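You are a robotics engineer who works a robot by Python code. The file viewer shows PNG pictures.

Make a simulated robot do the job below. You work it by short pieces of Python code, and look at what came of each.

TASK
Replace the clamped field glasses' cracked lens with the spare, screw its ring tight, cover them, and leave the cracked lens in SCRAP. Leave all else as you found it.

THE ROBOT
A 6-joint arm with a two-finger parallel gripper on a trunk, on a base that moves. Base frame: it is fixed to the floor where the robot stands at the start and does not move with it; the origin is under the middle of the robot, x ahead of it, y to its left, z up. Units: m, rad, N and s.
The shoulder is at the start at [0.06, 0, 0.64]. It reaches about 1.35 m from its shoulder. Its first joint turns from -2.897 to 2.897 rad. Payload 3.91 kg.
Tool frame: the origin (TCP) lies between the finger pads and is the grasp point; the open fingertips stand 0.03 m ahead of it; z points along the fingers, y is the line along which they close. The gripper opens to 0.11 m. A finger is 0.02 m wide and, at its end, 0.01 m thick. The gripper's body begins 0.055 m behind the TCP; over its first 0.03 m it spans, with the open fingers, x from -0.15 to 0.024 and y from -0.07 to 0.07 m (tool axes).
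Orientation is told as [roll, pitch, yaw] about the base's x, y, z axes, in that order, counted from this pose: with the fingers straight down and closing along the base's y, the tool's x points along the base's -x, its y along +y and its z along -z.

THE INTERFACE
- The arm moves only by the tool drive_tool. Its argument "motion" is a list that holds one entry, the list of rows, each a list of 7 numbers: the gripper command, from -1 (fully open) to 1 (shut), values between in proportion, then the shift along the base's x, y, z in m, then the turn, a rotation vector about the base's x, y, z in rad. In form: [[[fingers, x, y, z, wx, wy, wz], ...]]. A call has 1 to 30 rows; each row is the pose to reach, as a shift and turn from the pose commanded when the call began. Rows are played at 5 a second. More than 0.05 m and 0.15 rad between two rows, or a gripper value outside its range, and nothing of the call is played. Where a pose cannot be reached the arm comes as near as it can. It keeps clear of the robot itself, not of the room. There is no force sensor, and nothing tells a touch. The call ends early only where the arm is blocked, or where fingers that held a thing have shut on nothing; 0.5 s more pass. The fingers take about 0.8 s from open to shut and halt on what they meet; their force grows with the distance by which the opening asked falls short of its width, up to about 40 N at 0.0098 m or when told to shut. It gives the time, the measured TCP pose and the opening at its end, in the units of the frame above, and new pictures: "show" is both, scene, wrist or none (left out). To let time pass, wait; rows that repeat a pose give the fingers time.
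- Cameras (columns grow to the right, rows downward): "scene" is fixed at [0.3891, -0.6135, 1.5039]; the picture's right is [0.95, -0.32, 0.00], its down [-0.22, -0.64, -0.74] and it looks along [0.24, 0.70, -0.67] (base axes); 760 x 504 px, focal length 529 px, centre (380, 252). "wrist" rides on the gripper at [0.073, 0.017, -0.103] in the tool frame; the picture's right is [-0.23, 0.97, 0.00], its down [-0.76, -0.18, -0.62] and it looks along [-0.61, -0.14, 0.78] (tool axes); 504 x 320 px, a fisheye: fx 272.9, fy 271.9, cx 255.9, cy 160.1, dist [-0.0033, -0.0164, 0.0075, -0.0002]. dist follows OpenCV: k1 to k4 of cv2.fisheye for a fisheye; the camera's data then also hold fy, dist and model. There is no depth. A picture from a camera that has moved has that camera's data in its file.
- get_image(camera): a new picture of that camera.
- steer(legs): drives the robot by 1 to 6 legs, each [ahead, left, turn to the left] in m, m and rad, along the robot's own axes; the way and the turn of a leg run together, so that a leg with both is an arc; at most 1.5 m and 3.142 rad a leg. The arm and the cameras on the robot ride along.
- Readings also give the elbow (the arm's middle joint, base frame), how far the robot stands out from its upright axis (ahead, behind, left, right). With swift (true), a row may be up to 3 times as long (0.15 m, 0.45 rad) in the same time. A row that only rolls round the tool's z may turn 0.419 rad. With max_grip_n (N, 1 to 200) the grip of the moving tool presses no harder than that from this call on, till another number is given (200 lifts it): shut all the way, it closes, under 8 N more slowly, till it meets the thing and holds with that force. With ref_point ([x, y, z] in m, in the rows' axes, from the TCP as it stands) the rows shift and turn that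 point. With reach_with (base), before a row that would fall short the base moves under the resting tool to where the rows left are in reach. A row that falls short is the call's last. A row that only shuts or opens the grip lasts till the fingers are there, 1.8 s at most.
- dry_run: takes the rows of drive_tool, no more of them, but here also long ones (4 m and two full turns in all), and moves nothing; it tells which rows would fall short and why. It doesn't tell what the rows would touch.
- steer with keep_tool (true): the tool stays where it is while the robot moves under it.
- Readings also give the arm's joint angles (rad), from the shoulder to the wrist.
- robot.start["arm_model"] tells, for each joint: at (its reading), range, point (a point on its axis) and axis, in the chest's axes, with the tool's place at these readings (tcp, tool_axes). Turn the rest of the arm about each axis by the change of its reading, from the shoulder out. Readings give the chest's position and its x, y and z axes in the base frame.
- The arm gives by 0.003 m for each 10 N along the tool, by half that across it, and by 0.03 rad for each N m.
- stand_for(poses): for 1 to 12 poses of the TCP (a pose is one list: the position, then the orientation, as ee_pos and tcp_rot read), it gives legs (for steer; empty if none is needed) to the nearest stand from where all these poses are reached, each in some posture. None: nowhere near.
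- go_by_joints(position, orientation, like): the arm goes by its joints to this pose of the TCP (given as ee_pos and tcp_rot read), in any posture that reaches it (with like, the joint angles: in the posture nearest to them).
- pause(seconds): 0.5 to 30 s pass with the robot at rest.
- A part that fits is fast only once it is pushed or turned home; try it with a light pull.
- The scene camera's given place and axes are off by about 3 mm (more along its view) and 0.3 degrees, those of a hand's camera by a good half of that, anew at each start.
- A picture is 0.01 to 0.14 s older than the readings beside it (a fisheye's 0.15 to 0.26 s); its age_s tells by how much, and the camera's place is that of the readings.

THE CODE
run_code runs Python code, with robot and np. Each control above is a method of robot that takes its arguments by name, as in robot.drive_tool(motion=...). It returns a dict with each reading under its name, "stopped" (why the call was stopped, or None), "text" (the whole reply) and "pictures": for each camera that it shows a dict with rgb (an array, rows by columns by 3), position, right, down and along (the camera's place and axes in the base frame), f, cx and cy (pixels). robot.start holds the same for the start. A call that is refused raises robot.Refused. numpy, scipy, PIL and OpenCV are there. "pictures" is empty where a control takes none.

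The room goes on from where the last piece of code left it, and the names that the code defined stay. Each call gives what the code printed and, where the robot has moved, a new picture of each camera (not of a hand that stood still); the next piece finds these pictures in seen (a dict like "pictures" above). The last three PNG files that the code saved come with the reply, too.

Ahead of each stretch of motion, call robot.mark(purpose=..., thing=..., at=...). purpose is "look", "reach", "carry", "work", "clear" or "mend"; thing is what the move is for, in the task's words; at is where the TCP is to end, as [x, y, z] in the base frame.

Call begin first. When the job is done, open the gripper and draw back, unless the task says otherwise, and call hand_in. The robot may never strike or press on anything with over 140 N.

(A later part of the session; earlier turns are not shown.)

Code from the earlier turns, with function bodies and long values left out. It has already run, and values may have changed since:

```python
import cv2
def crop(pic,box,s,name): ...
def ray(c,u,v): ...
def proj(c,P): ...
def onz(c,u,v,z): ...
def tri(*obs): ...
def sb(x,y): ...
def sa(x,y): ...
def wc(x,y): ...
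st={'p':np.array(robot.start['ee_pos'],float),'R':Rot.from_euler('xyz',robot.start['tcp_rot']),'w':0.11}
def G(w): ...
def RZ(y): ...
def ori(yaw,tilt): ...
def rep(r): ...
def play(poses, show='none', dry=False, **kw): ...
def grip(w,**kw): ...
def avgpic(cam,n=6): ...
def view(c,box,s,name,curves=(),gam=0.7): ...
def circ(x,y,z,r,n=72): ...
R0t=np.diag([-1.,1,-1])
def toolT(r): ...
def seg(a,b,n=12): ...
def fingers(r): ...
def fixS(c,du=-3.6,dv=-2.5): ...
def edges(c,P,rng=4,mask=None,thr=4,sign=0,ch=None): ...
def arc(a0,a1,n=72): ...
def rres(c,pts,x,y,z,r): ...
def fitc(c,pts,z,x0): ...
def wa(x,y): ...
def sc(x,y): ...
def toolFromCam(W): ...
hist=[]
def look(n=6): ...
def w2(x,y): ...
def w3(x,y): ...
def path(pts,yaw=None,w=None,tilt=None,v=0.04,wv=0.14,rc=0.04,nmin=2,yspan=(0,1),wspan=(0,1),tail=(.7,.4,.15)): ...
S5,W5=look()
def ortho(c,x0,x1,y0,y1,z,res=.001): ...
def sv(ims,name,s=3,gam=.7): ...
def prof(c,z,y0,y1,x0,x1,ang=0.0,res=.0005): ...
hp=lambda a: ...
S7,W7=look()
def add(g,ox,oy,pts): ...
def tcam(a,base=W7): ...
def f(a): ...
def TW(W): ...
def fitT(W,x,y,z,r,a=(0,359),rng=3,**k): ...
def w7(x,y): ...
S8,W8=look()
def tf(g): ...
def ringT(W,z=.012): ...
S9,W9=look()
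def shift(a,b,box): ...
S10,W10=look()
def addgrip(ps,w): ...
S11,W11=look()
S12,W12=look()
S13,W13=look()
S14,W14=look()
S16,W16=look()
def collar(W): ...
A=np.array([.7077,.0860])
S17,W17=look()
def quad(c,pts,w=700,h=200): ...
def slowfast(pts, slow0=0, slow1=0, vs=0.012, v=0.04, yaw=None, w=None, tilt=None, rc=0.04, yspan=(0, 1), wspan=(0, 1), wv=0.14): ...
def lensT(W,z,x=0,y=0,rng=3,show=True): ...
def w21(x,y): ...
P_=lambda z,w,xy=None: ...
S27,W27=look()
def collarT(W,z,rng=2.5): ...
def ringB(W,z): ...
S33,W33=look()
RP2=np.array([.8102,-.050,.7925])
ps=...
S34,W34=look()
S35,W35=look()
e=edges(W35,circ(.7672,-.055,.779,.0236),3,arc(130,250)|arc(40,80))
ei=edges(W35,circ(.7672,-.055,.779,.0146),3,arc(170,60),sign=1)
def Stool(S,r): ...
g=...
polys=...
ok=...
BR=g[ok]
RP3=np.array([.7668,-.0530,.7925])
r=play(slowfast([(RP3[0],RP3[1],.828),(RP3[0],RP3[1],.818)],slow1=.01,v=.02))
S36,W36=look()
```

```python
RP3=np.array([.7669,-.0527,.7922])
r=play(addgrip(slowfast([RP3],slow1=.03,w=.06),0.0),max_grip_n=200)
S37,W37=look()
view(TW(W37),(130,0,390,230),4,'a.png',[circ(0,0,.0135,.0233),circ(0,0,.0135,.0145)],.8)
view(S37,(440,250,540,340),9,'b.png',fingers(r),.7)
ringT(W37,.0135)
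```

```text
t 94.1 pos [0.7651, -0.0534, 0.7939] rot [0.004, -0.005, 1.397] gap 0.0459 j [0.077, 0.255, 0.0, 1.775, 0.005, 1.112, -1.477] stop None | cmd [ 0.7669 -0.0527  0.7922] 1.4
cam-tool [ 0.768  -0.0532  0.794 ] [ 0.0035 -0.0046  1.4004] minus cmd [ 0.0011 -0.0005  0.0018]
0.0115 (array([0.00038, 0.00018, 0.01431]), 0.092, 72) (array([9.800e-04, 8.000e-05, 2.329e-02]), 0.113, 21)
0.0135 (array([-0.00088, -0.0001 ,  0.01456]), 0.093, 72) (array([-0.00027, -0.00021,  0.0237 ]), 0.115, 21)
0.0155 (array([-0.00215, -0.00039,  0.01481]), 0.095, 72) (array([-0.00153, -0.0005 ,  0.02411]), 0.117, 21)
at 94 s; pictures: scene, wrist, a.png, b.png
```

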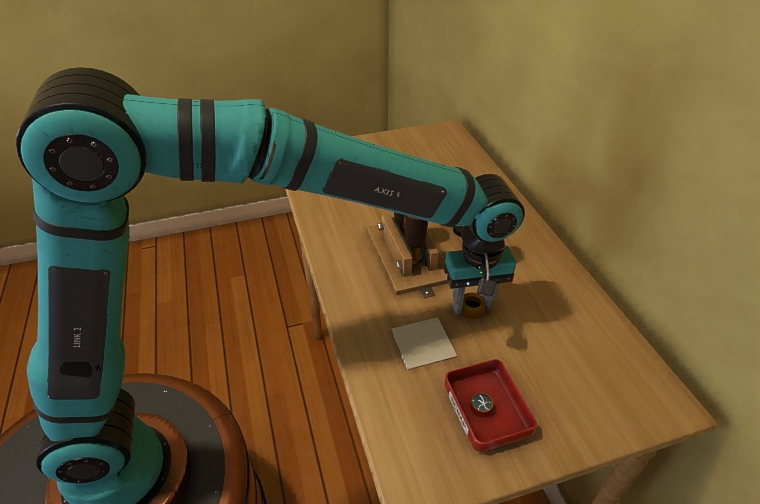

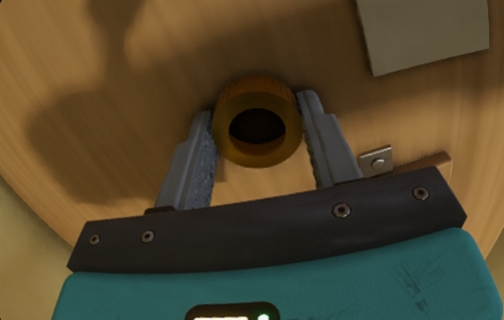

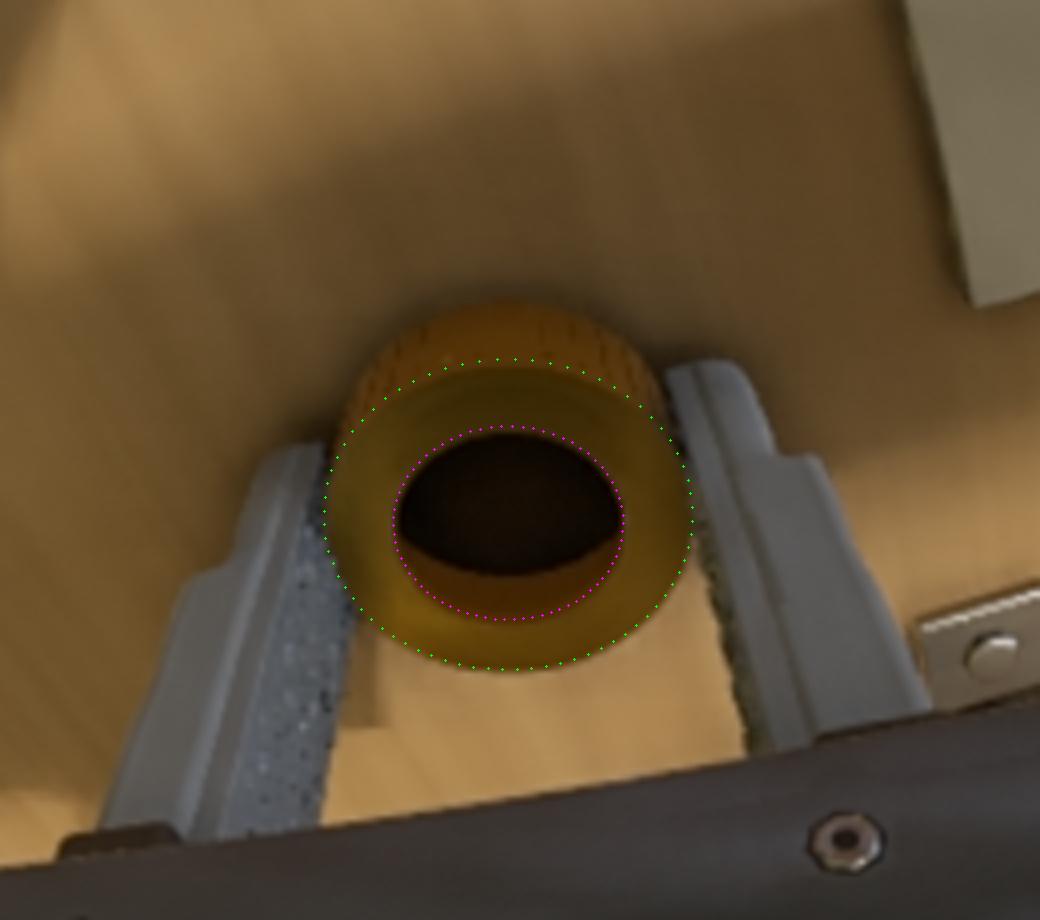

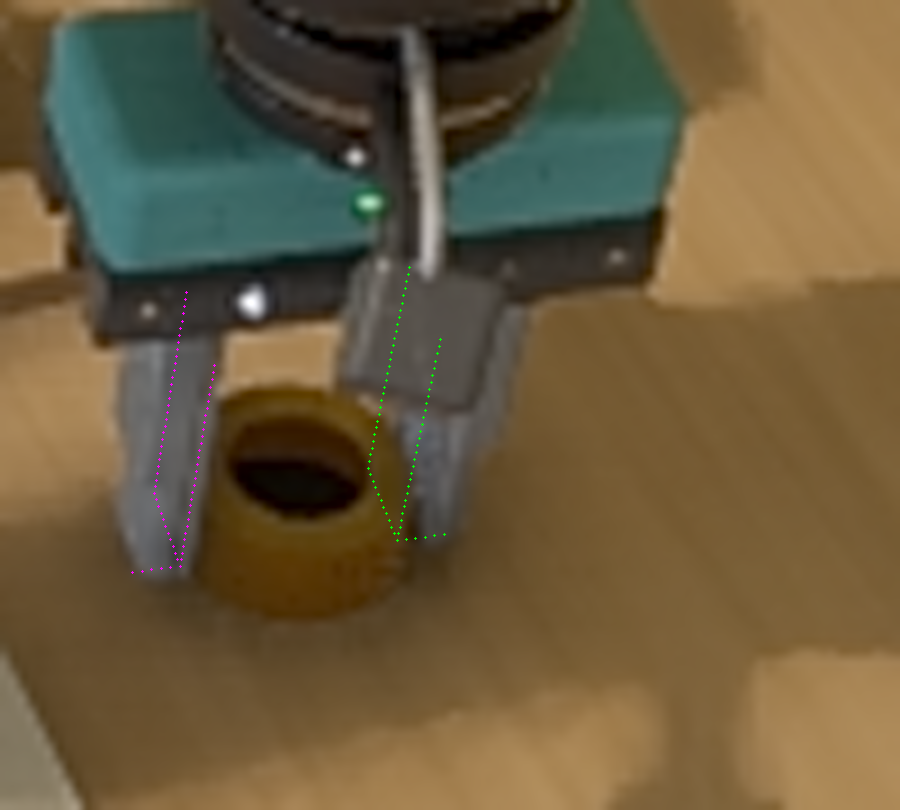

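```python
robot.mark(purpose='carry',thing="lens ring",at=[*A,.946])
ps=slowfast([(*RP3[:2],1.02),(*A,1.02),(*A,.971)],slow0=.005,slow1=.02,vs=.008,yaw=3.05,yspan=(.36,.94),rc=[.07,.025])
print(len(ps))
r=play(ps)
S38,W38=look()
def ringB(W,z,yaw=None,a=None):
    yaw=st['yaw'] if yaw is None else yaw;d=np.array([.0024,.072]);x=-d@[np.cos(yaw),np.sin(yaw)];y=d@[-np.sin(yaw),np.cos(yaw)]
    c=TW(W);e=edges(c,circ(x,y,z,.0233),3,arc(*(a or ((40,200) if y>0 else (160,320)))))
    return [(round(zz,4),(fitc(c,e,zz,[x,y,.023])[0]-[x,y,0]).round(5)) for zz in (z-.001,z,z+.001)]
view(TW(W38),(130,0,390,230),4,'a.png',[circ(0,0,.0135,.0233),circ(0,0,.052,.0203),circ(0,0,.062,.0232)],.8)
view(S38,(385,160,445,230),13,'b.png',[],.7)
ringT(W38,.0135)
print('ref',collarT(W16,.0495),collarT(W10,.0472))
print('now',collarT(W38,.0742))
```

```text
22
t 98.7 pos [0.707, 0.086, 0.9719] rot [-0.004, -0.002, 3.043] gap 0.0459 j [-0.131, 0.094, 0.0, 1.642, 0.003, 1.403, -2.915] stop None | cmd [0.7077 0.086  0.971 ] 3.05
cam-tool [0.7079 0.0864 0.9733] [-0.0054 -0.0031  3.0449] minus cmd [0.0002 0.0004 0.0023]
0.0115 (array([ 1.100e-03, -9.000e-05,  1.382e-02]), 0.861, 70) (array([0.00096, 0.0001 , 0.02321]), 0.087, 21)
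0.0135 (array([-0.00015, -0.00037,  0.01407]), 0.876, 70) (array([-0.00029, -0.00019,  0.02362]), 0.089, 21)
0.0155 (array([-0.00141, -0.00066,  0.01431]), 0.891, 70) (array([-0.00155, -0.00047,  0.02402]), 0.09, 21)
ref (array([-0.00043, -0.00036]), 41) (array([ 0.00018, -0.00045]), 41)
now (array([-0.00079,  0.00028]), 41)
at 99 s; pictures: scene, wrist, a.png, b.png
```

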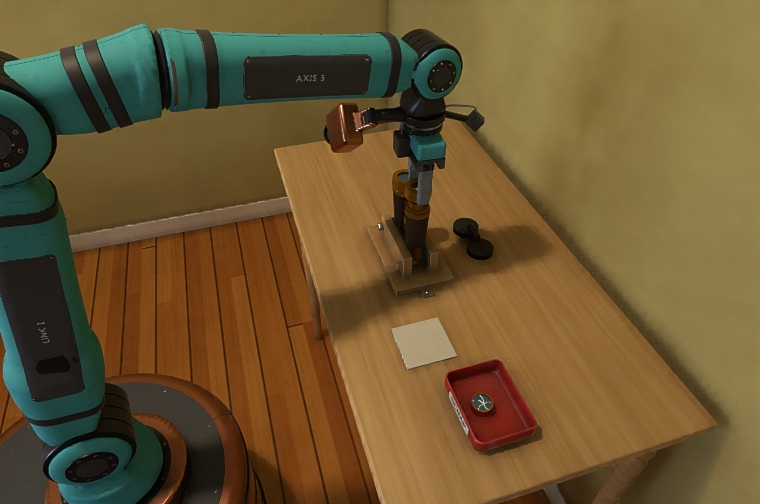

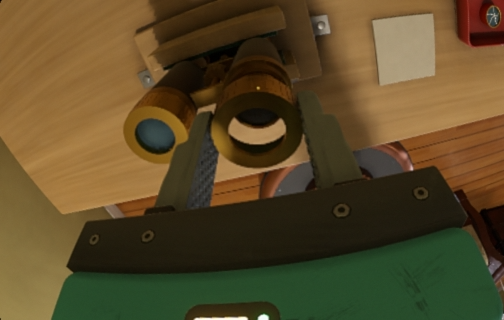

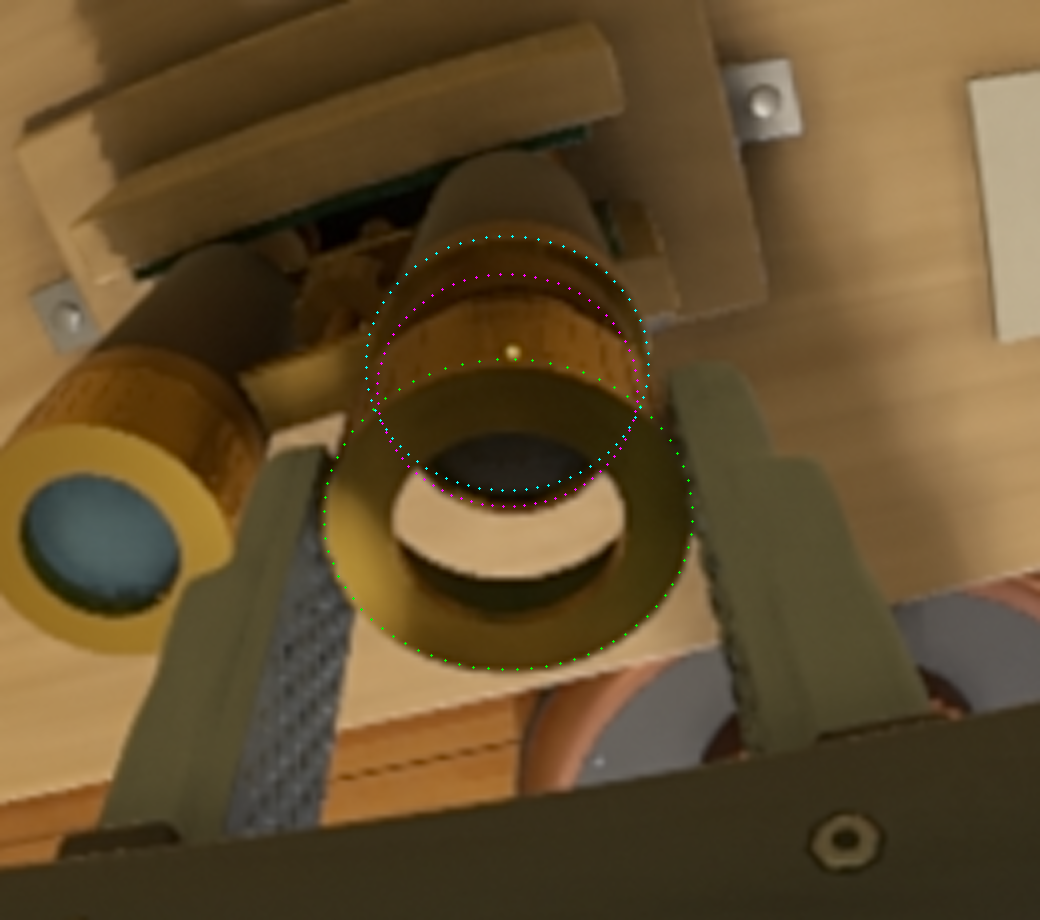

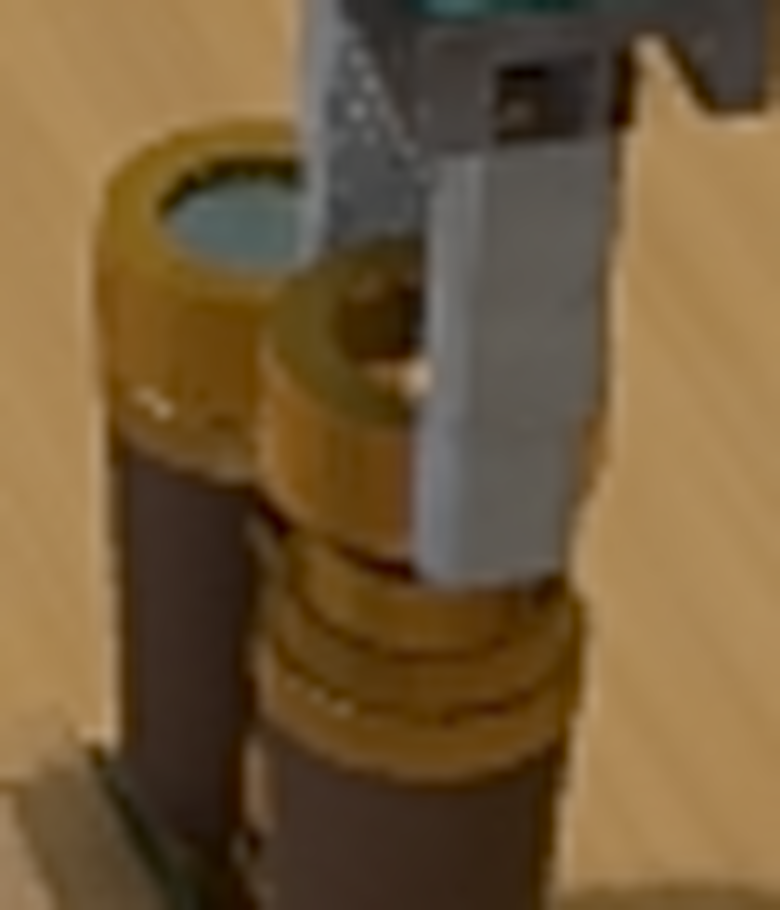

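```python
A=np.array([.7077,.0857])
r=play(slowfast([(*A,.9452)],slow1=.04,vs=.005))
S39,W39=look()
view(TW(W39),(130,0,390,230),4,'a.png',[circ(0,0,.0135,.0235),circ(0,0,.0135,.0146)],.8)
view(S39,(380,150,460,240),10,'b.png',[],.7)
print(collar(W39),shift(S16,S39,(415,40,462,85)))
```

```text
t 100.3 pos [0.7085, 0.0864, 0.9485] rot [-0.004, -0.002, 3.043] gap 0.0459 j [-0.131, 0.099, 0.0, 1.681, 0.003, 1.36, -2.916] stop None | cmd [0.7077 0.0857 0.9452] 3.05
cam-tool [0.7078 0.0863 0.948 ] [-2.1000e-03 -1.7000e-03  3.0468e+00] minus cmd [0.0001 0.0006 0.0028]
(np.float64(49.8), 25) [-0.01 -0.11]
at 100 s; pictures: scene, wrist, a.png, b.png
```

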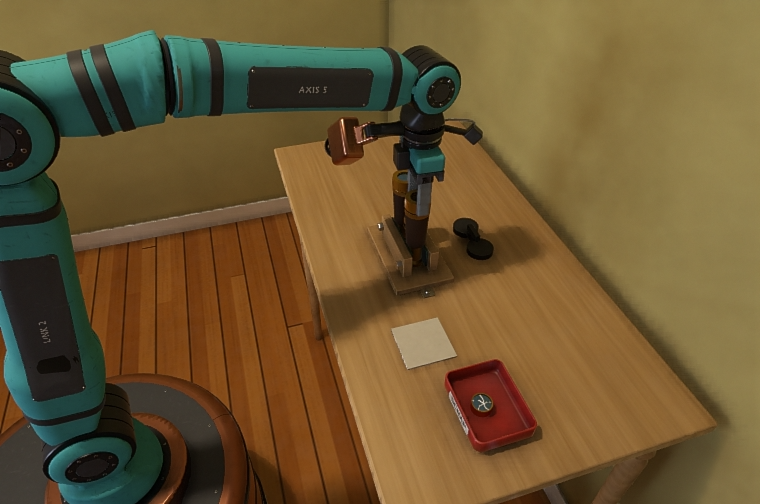

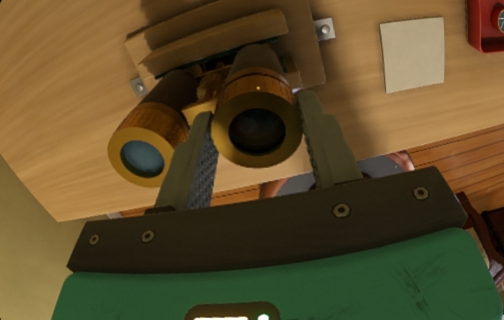

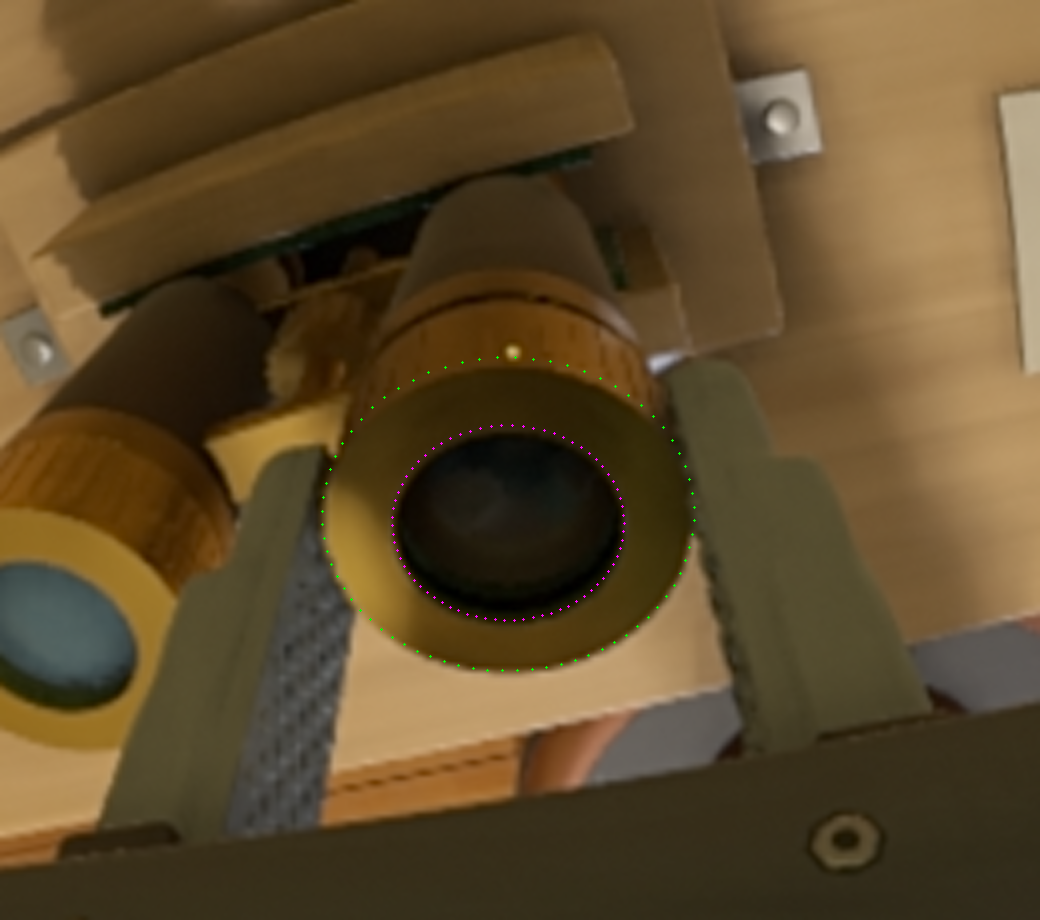

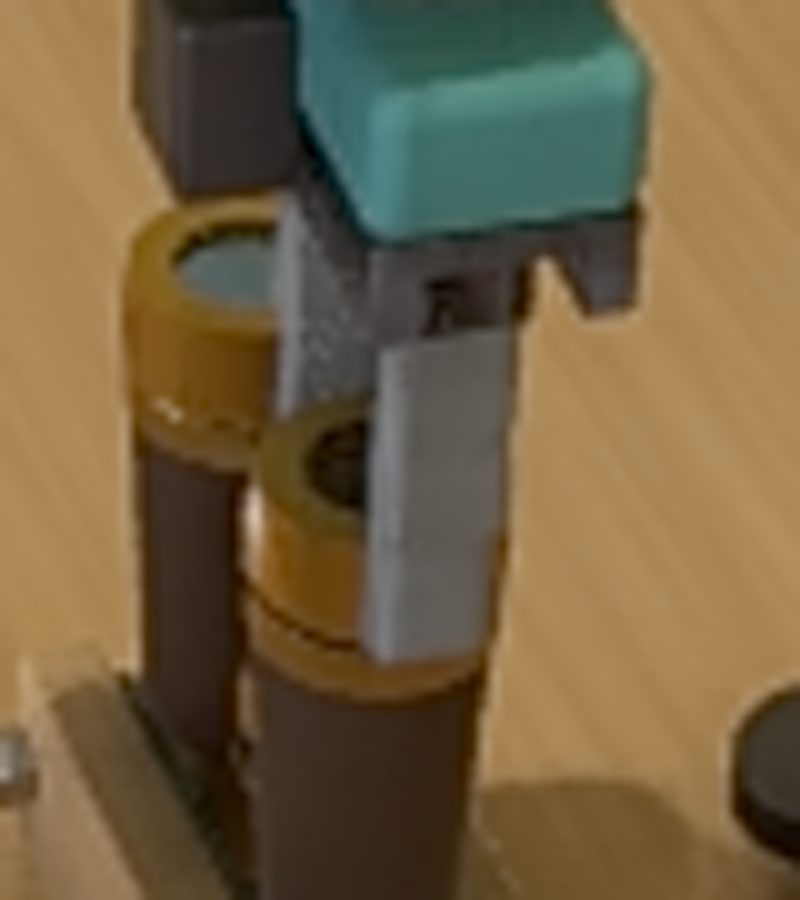

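```python
robot.mark(purpose='work',thing="lens ring",at=[*A,.9445])
r=play(path([(*A,.9445)],yaw=-2.70,wv=.27,tail=(.7,.35,.08)),swift=True)
S40,W40=look()
view(TW(W40),(130,0,390,230),4,'a.png',[circ(0,0,.0135,.0235),circ(0,0,.0135,.0146)],.8)
def cmpS(Ss,name):
    sv([S['rgbf'][180:228,398:438].astype(np.float32) for S in Ss],name,9,.7)
cmpS([S8,S11,S14,S17,S40],'b.png')
print(collar(W40),[collar(W) for W in (W8,W11,W14,W17)])
```

```text
t 105.7 pos [0.7081, 0.0857, 0.9469] rot [-0.003, -0.004, -2.694] gap 0.0459 j [-0.131, 0.101, 0.0, 1.682, 0.002, 1.36, 2.826] stop None | cmd [0.7077 0.0857 0.9445] -2.7
cam-tool [0.709  0.0851 0.9475] [-4.0000e-03  2.0000e-04 -2.6939e+00] minus cmd [ 0.0013 -0.0006  0.003 ]
(np.float64(47.33), 25) [(np.float64(46.04), 25), (np.float64(46.7), 25), (np.float64(47.67), 25), (np.float64(47.89), 25)]
at 106 s; pictures: scene, wrist, a.png, b.png
```

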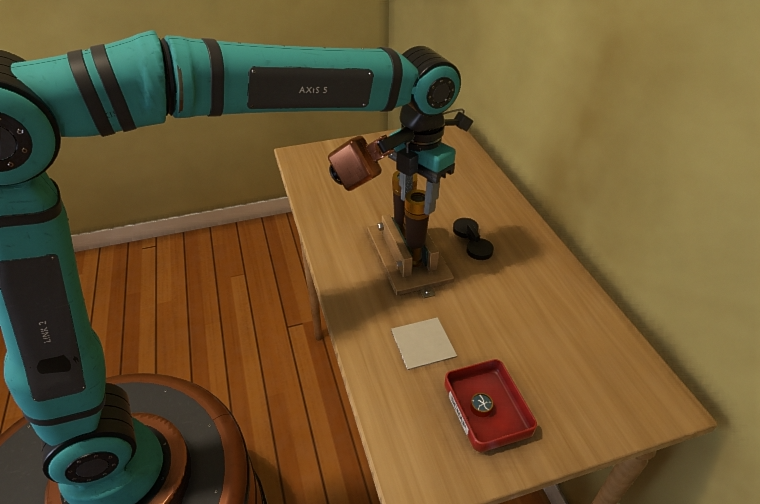

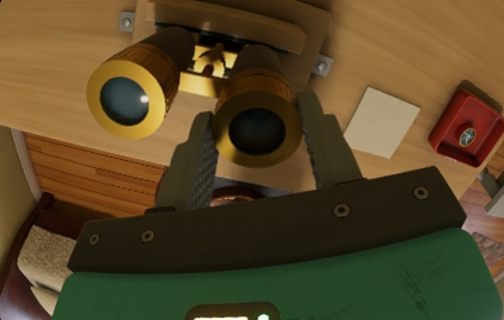

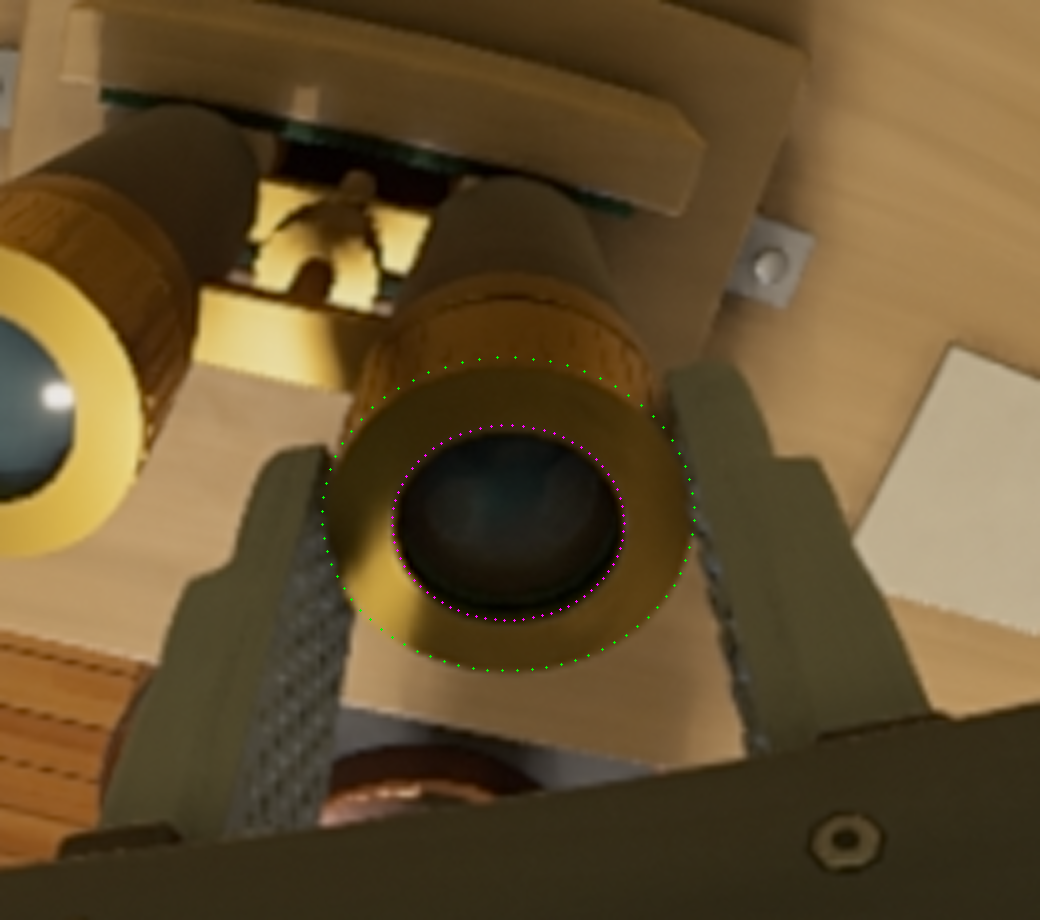

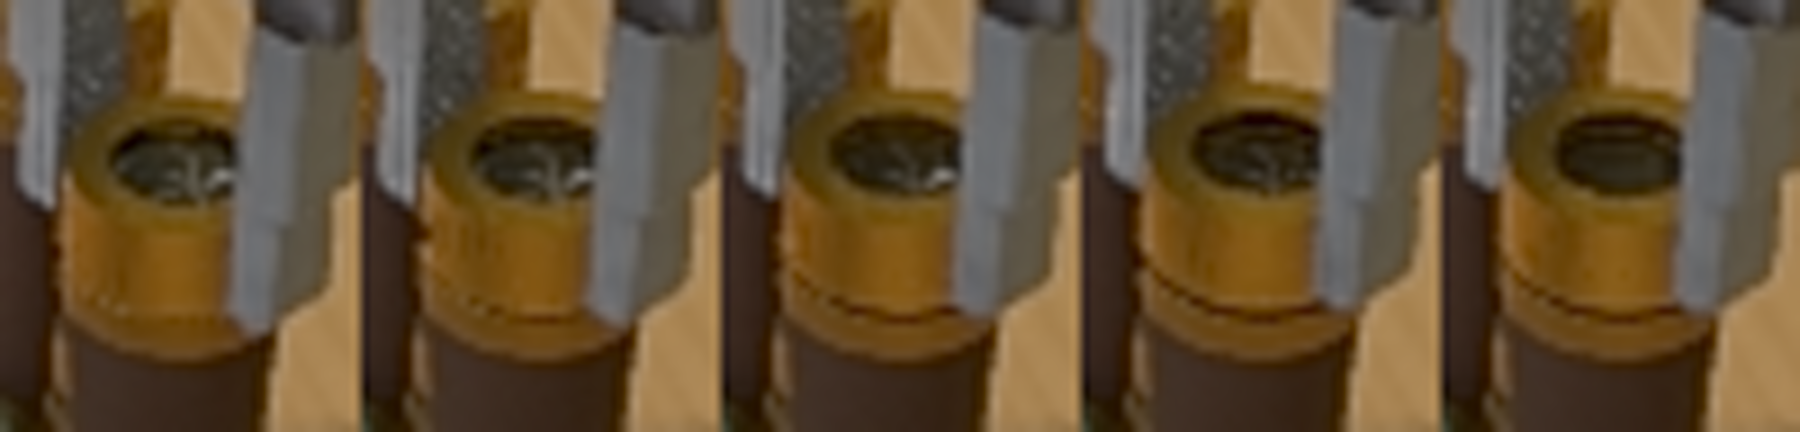

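```python
def rewind(z,yaw=3.05):
    robot.mark(purpose='reach',thing="lens ring",at=[*A,z])
    grip(0.058)
    return play(addgrip(path([(*A,z)],yaw=yaw,wv=.40),0.0),swift=True)
def screw(z,yaw=-2.70,wv=.27):
    robot.mark(purpose='work',thing="lens ring",at=[*A,z])
    return play(path([(*A,z)],yaw=yaw,wv=wv,tail=(.7,.35,.08)),swift=True)
r=rewind(.9452)
S41,W41=look();ringT(W41,.0135);print(collar(W41),[collar(W) for W in (W10,W13,W16)])
assert r['finger_gap']>.044 and r['finger_gap']<.048
r=screw(.9438)
S42,W42=look()
cmpS([S8,S11,S14,S40,S42],'b.png')
print(collar(W42))
```

```text
t 106.2 pos [0.7064, 0.0846, 0.9464] rot [-0.003, -0.006, -2.696] gap 0.058 j [-0.131, 0.101, 0.0, 1.684, 0.002, 1.358, 2.827] stop None | cmd [0.7077 0.0857 0.9445] -2.7
t 110.7 pos [0.7075, 0.0853, 0.9456] rot [-0.007, -0.004, 3.053] gap 0.0457 j [-0.131, 0.099, 0.0, 1.684, 0.005, 1.356, -2.923] stop None | cmd [0.7077 0.0857 0.9452] 3.05
cam-tool [0.7079 0.0856 0.9459] [-5.1000e-03 -1.1000e-03  3.0554e+00] minus cmd [ 0.0002 -0.0001  0.0007]
0.0115 (array([1.800e-04, 4.000e-05, 1.439e-02]), 0.095, 72) (array([3.400e-04, 9.000e-05, 2.309e-02]), 0.098, 21)
0.0135 (array([-0.00109, -0.00025,  0.01465]), 0.097, 72) (array([-0.00093, -0.00019,  0.02349]), 0.1, 21)
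0.0155 (array([-0.00236, -0.00054,  0.0149 ]), 0.099, 72) (array([-0.0022 , -0.00048,  0.0239 ]), 0.101, 21)
(np.float64(48.09), 25) [(np.float64(47.24), 25), (np.float64(48.09), 25), (np.float64(48.6), 25)]
t 116.1 pos [0.7072, 0.0853, 0.9461] rot [-0.005, -0.004, -2.704] gap 0.0457 j [-0.131, 0.101, 0.0, 1.684, 0.003, 1.358, 2.833] stop None | cmd [0.7077 0.0857 0.9438] -2.7
cam-tool [0.7082 0.086  0.9456] [-4.6000e-03 -2.0000e-03 -2.7008e+00] minus cmd [0.0005 0.0003 0.0018]
(np.float64(47.43), 25)
at 116 s; pictures: scene, wrist, b.png
```

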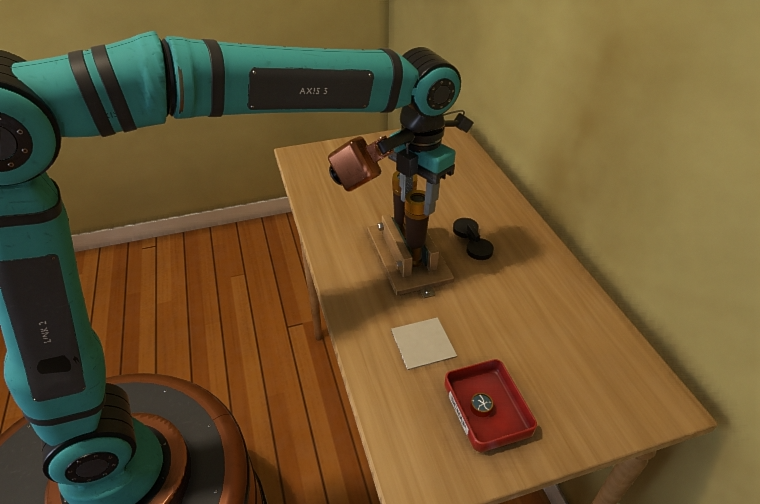

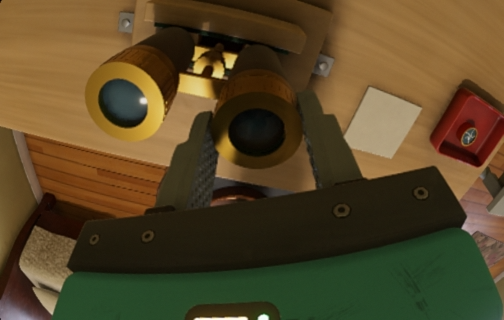

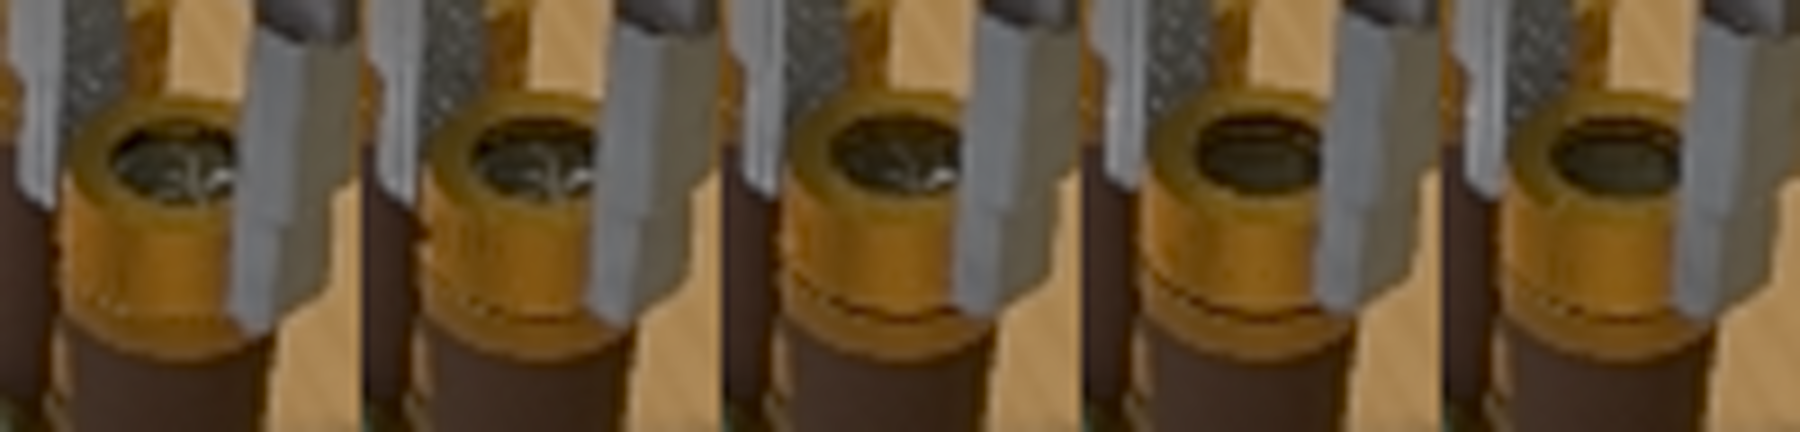

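```python
r=rewind(.9442)
S43,W43=look();ringT(W43,.0135);print(collar(W43))
assert r['finger_gap']>.044 and r['finger_gap']<.048
r=screw(.943)
S44,W44=look()
cmpS([S8,S11,S40,S42,S44],'b.png')
print(collar(W44))
def band(W,x=0,y=0):
    t=np.radians(np.arange(-50,70,.15));zs=np.arange(.012,.05,.0002);T,Z=np.meshgrid(t,zs)
    uv=proj(TW(W),np.stack([x+.0232*np.cos(T).ravel(),y+.0232*np.sin(T).ravel(),Z.ravel()],1)).reshape(*T.shape,2).astype(np.float32)
    return cv2.remap(W['rgbf'].astype(np.float32),uv[...,0],uv[...,1],cv2.INTER_CUBIC)
sv([np.vstack([band(W)*1.8 for W in (W8,W11,W43,W44)])],'a.png',1,1)
```

```text
t 116.6 pos [0.7078, 0.0851, 0.9453] rot [-0.005, -0.004, -2.708] gap 0.0577 j [-0.129, 0.103, 0.0, 1.684, 0.003, 1.358, 2.836] stop None | cmd [0.7077 0.0857 0.9438] -2.7
t 121.3 pos [0.7071, 0.0865, 0.9464] rot [0.001, -0.003, 3.049] gap 0.0459 j [-0.133, 0.099, 0.0, 1.686, 0.0, 1.356, -2.916] stop None | cmd [0.7077 0.0857 0.9442] 3.05
cam-tool [0.7072 0.0864 0.9456] [-1.2000e-03 -3.5000e-03  3.0515e+00] minus cmd [-0.0005  0.0007  0.0014]
0.0115 (array([0.00085, 0.00014, 0.01432]), 0.079, 72) (array([0.00072, 0.00018, 0.02267]), 0.089, 21)
0.0135 (array([-0.00041, -0.00015,  0.01457]), 0.08, 72) (array([-0.00054, -0.0001 ,  0.02307]), 0.09, 21)
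0.0155 (array([-0.00166, -0.00043,  0.01482]), 0.082, 72) (array([-0.0018 , -0.00039,  0.02347]), 0.092, 21)
(np.float64(46.84), 25)
t 126.7 pos [0.7071, 0.0862, 0.944] rot [0.001, -0.004, -2.705] gap 0.0459 j [-0.133, 0.101, 0.0, 1.686, 0.0, 1.356, 2.836] stop None | cmd [0.7077 0.0857 0.943 ] -2.7
cam-tool [0.7065 0.085  0.9454] [-7.0000e-04 -4.8000e-03 -2.7012e+00] minus cmd [-0.0012 -0.0007  0.0024]
(np.float64(45.98), 25)
at 127 s; pictures: scene, wrist, b.png, a.png
```

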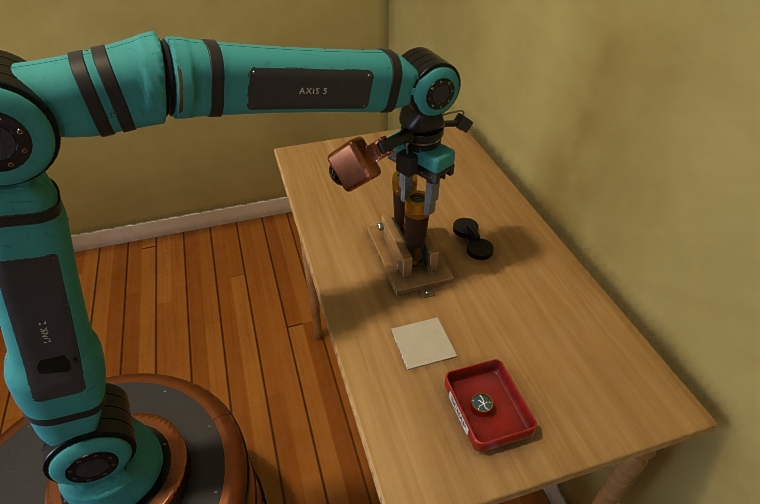

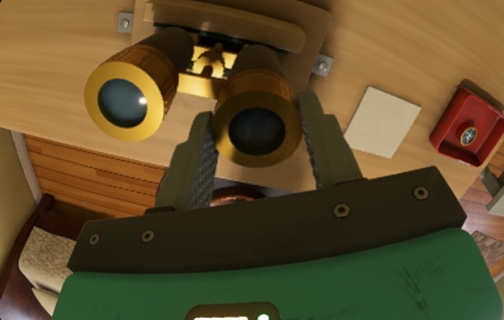

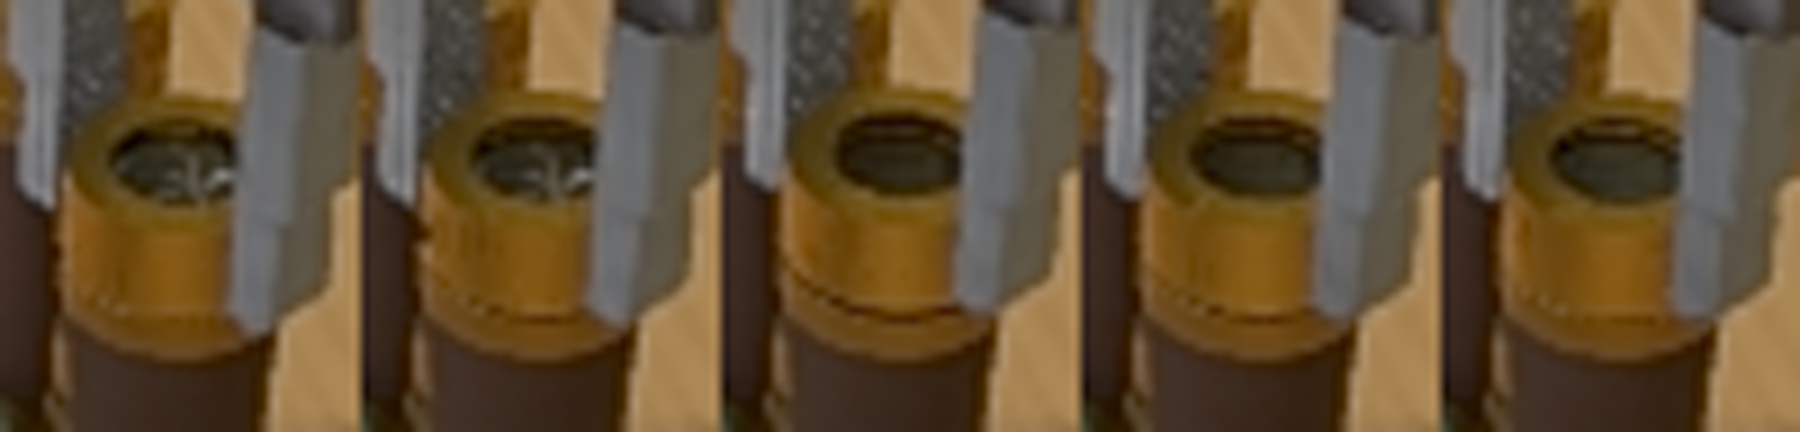

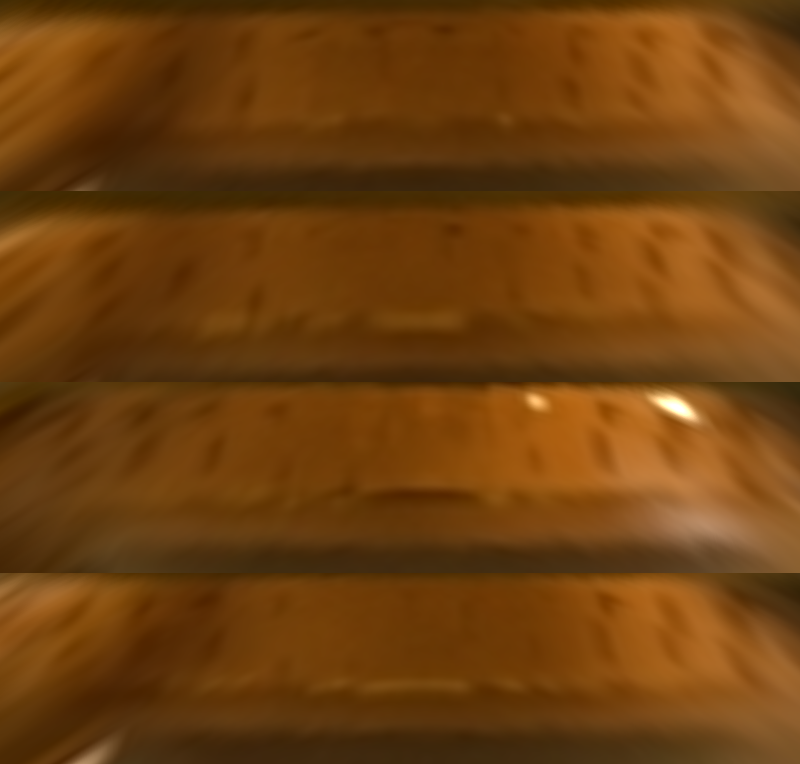

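```python
r=rewind(.9432)
S45,W45=look();print(collar(W45))
assert r['finger_gap']>.044 and r['finger_gap']<.048
r=screw(.9428,yaw=2.05,wv=.14)
S46,W46=look();print('lag',r['tcp_rot'][2]-st['yaw'],collar(W46))
sv([np.vstack([band(W)*1.8 for W in (W45,W46)])],'a.png',1,1)
```

```text
t 127.2 pos [0.7066, 0.0856, 0.9434] rot [-0.001, -0.004, -2.707] gap 0.0581 j [-0.133, 0.101, 0.0, 1.689, -0.002, 1.354, 2.838] stop None | cmd [0.7077 0.0857 0.943 ] -2.7
t 131.7 pos [0.707, 0.0859, 0.9439] rot [0.0, -0.001, 3.054] gap 0.0453 j [-0.131, 0.101, 0.0, 1.688, 0.002, 1.351, -2.923] stop None | cmd [0.7077 0.0857 0.9432] 3.05
cam-tool [0.7077 0.087  0.9442] [-2.1000e-03 -1.4000e-03  3.0561e+00] minus cmd [0.     0.0013 0.001 ]
(np.float64(46.39), 25)
t 134.2 pos [0.7071, 0.086, 0.9437] rot [-0.001, -0.002, 2.055] gap 0.0453 j [-0.131, 0.099, 0.0, 1.689, 0.002, 1.349, -1.923] stop None | cmd [0.7077 0.0857 0.9428] 2.05
cam-tool [0.7079 0.0868 0.9445] [ 9.0000e-04 -8.0000e-04  2.0553e+00] minus cmd [0.0002 0.0011 0.0017]
lag 0.0050000000000003375 (np.float64(46.24), 25)
at 134 s; pictures: scene, wrist, a.png
```

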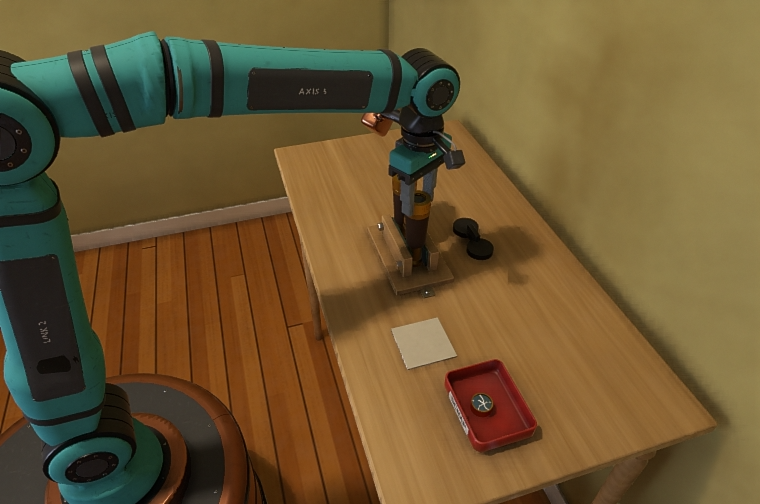

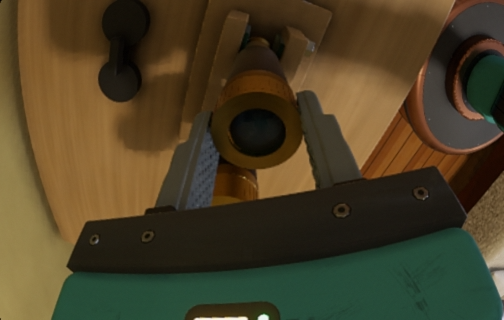

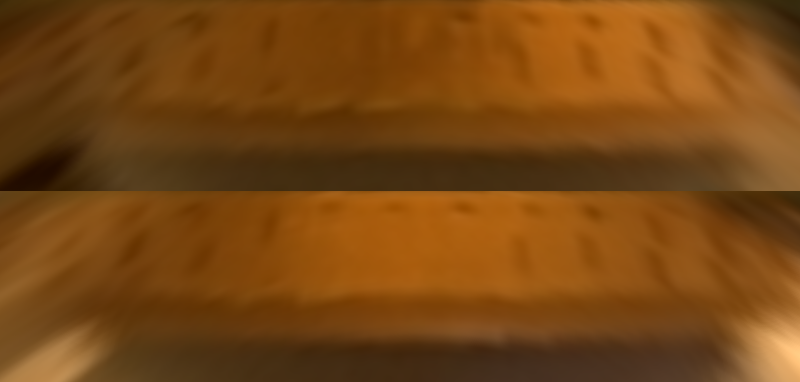

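```python
Ws=[W45,W46]
for k in range(5):
    r=screw(.9428,yaw=st['yaw']-0.45,wv=.12)
    S47,W47=look();Ws.append(W47)
    lag=r['tcp_rot'][2]-st['yaw'];print('lag',round(lag,3),collar(W47))
    if lag>.014 or r['stopped']: break
sv([np.vstack([band(W)[:140]*1.8 for W in Ws])],'a.png',1,1)
view(S47,(385,160,445,230),13,'b.png',[],.7)
```

```text
t 135.8 pos [0.7071, 0.0861, 0.9436] rot [-0.002, -0.002, 1.606] gap 0.0453 j [-0.133, 0.099, 0.0, 1.689, 0.002, 1.347, -1.473] stop None | cmd [0.7077 0.0857 0.9428] 1.6
cam-tool [0.7073 0.0861 0.945 ] [-1.5000e-03  6.0000e-04  1.6085e+00] minus cmd [-0.0004  0.0004  0.0022]
lag 0.006 (np.float64(46.2), 25)
t 137.4 pos [0.7069, 0.0854, 0.9436] rot [0.002, -0.001, 1.171] gap 0.0459 j [-0.131, 0.099, 0.0, 1.691, 0.002, 1.349, -1.04] stop None | cmd [0.7077 0.0857 0.9428] 1.15
cam-tool [0.7074 0.0852 0.9446] [3.0000e-04 4.0000e-04 1.1734e+00] minus cmd [-0.0003 -0.0005  0.0018]
lag 0.021 (np.float64(45.37), 25)
at 137 s; pictures: scene, wrist, a.png, b.png
```

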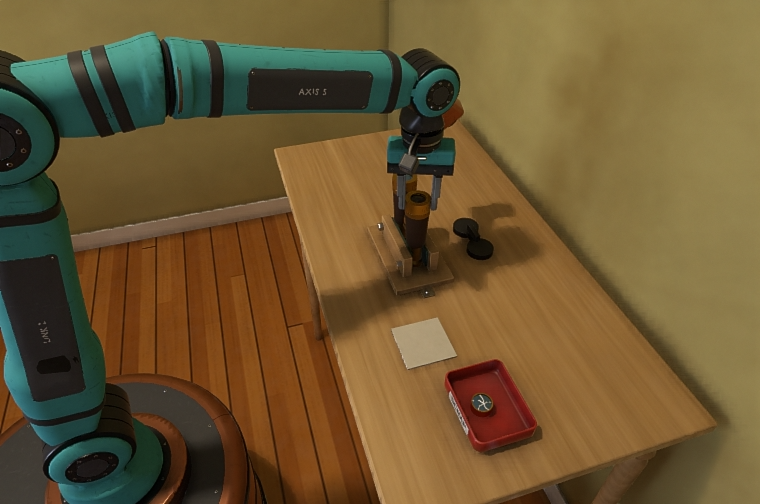

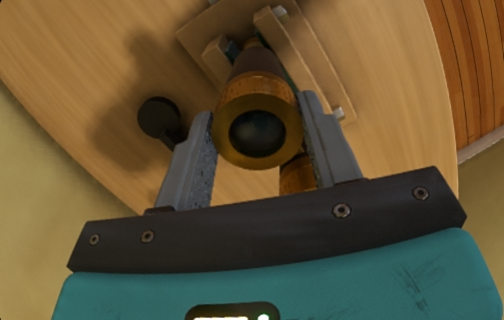

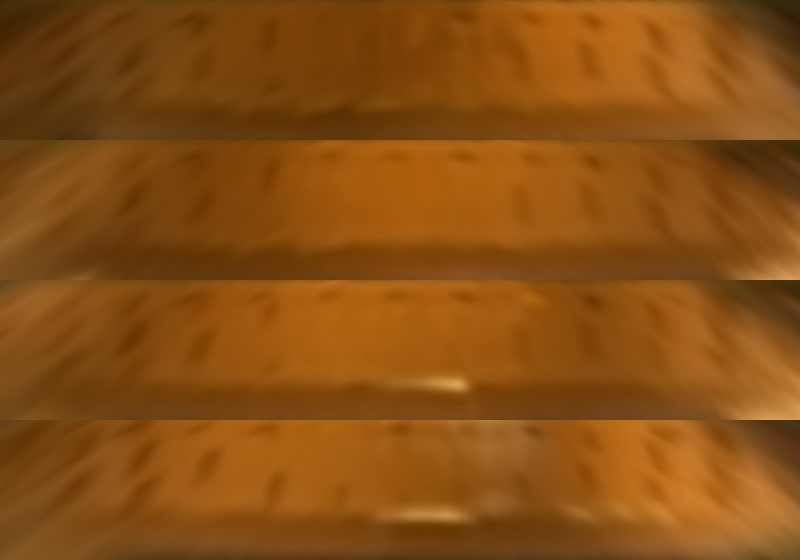

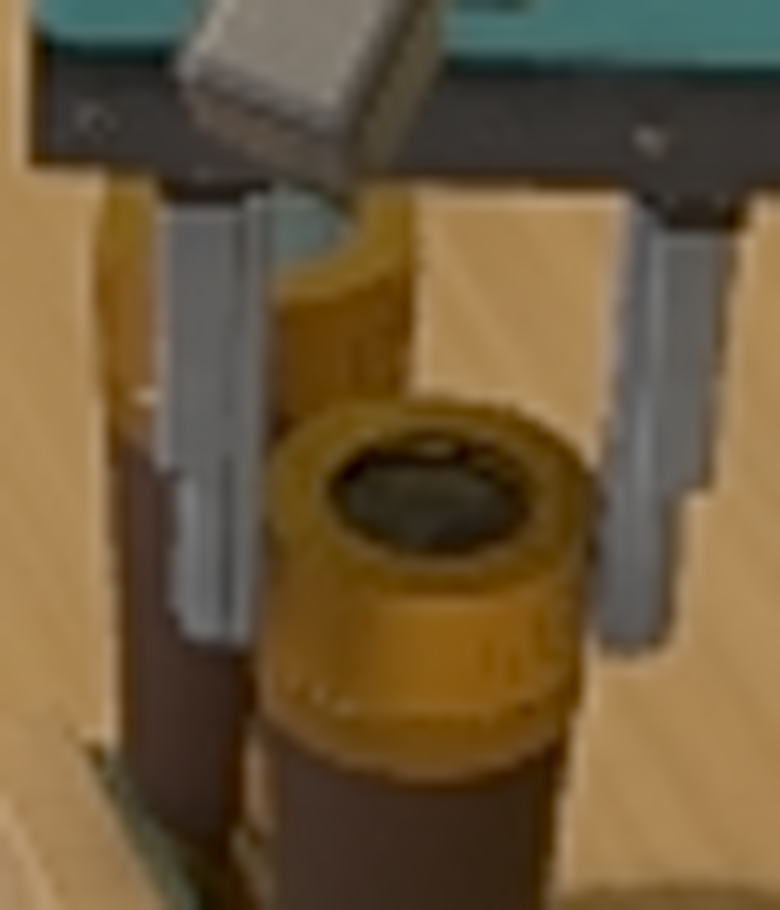

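```python
r=screw(.9428,yaw=st['yaw']-0.09,wv=.035)
S48,W48=look();Ws.append(W48)
print('lag',r['tcp_rot'][2]-st['yaw'],collar(W48))
sv([np.vstack([band(W)[:140]*1.8 for W in Ws[-3:]])],'a.png',1,1)
cmpS([S5,S47,S48],'b.png')
```

```text
t 138.4 pos [0.7071, 0.0859, 0.9435] rot [0.006, 0.003, 1.083] gap 0.046 j [-0.133, 0.101, 0.0, 1.688, 0.0, 1.353, -0.949] stop None | cmd [0.7077 0.0857 0.9428] 1.06
cam-tool [0.7087 0.0849 0.9437] [0.0042 0.004  1.0833] minus cmd [ 0.001  -0.0008  0.0009]
lag 0.02300000000000013 (np.float64(45.7), 25)
at 138 s; pictures: scene, wrist, a.png, b.png
```

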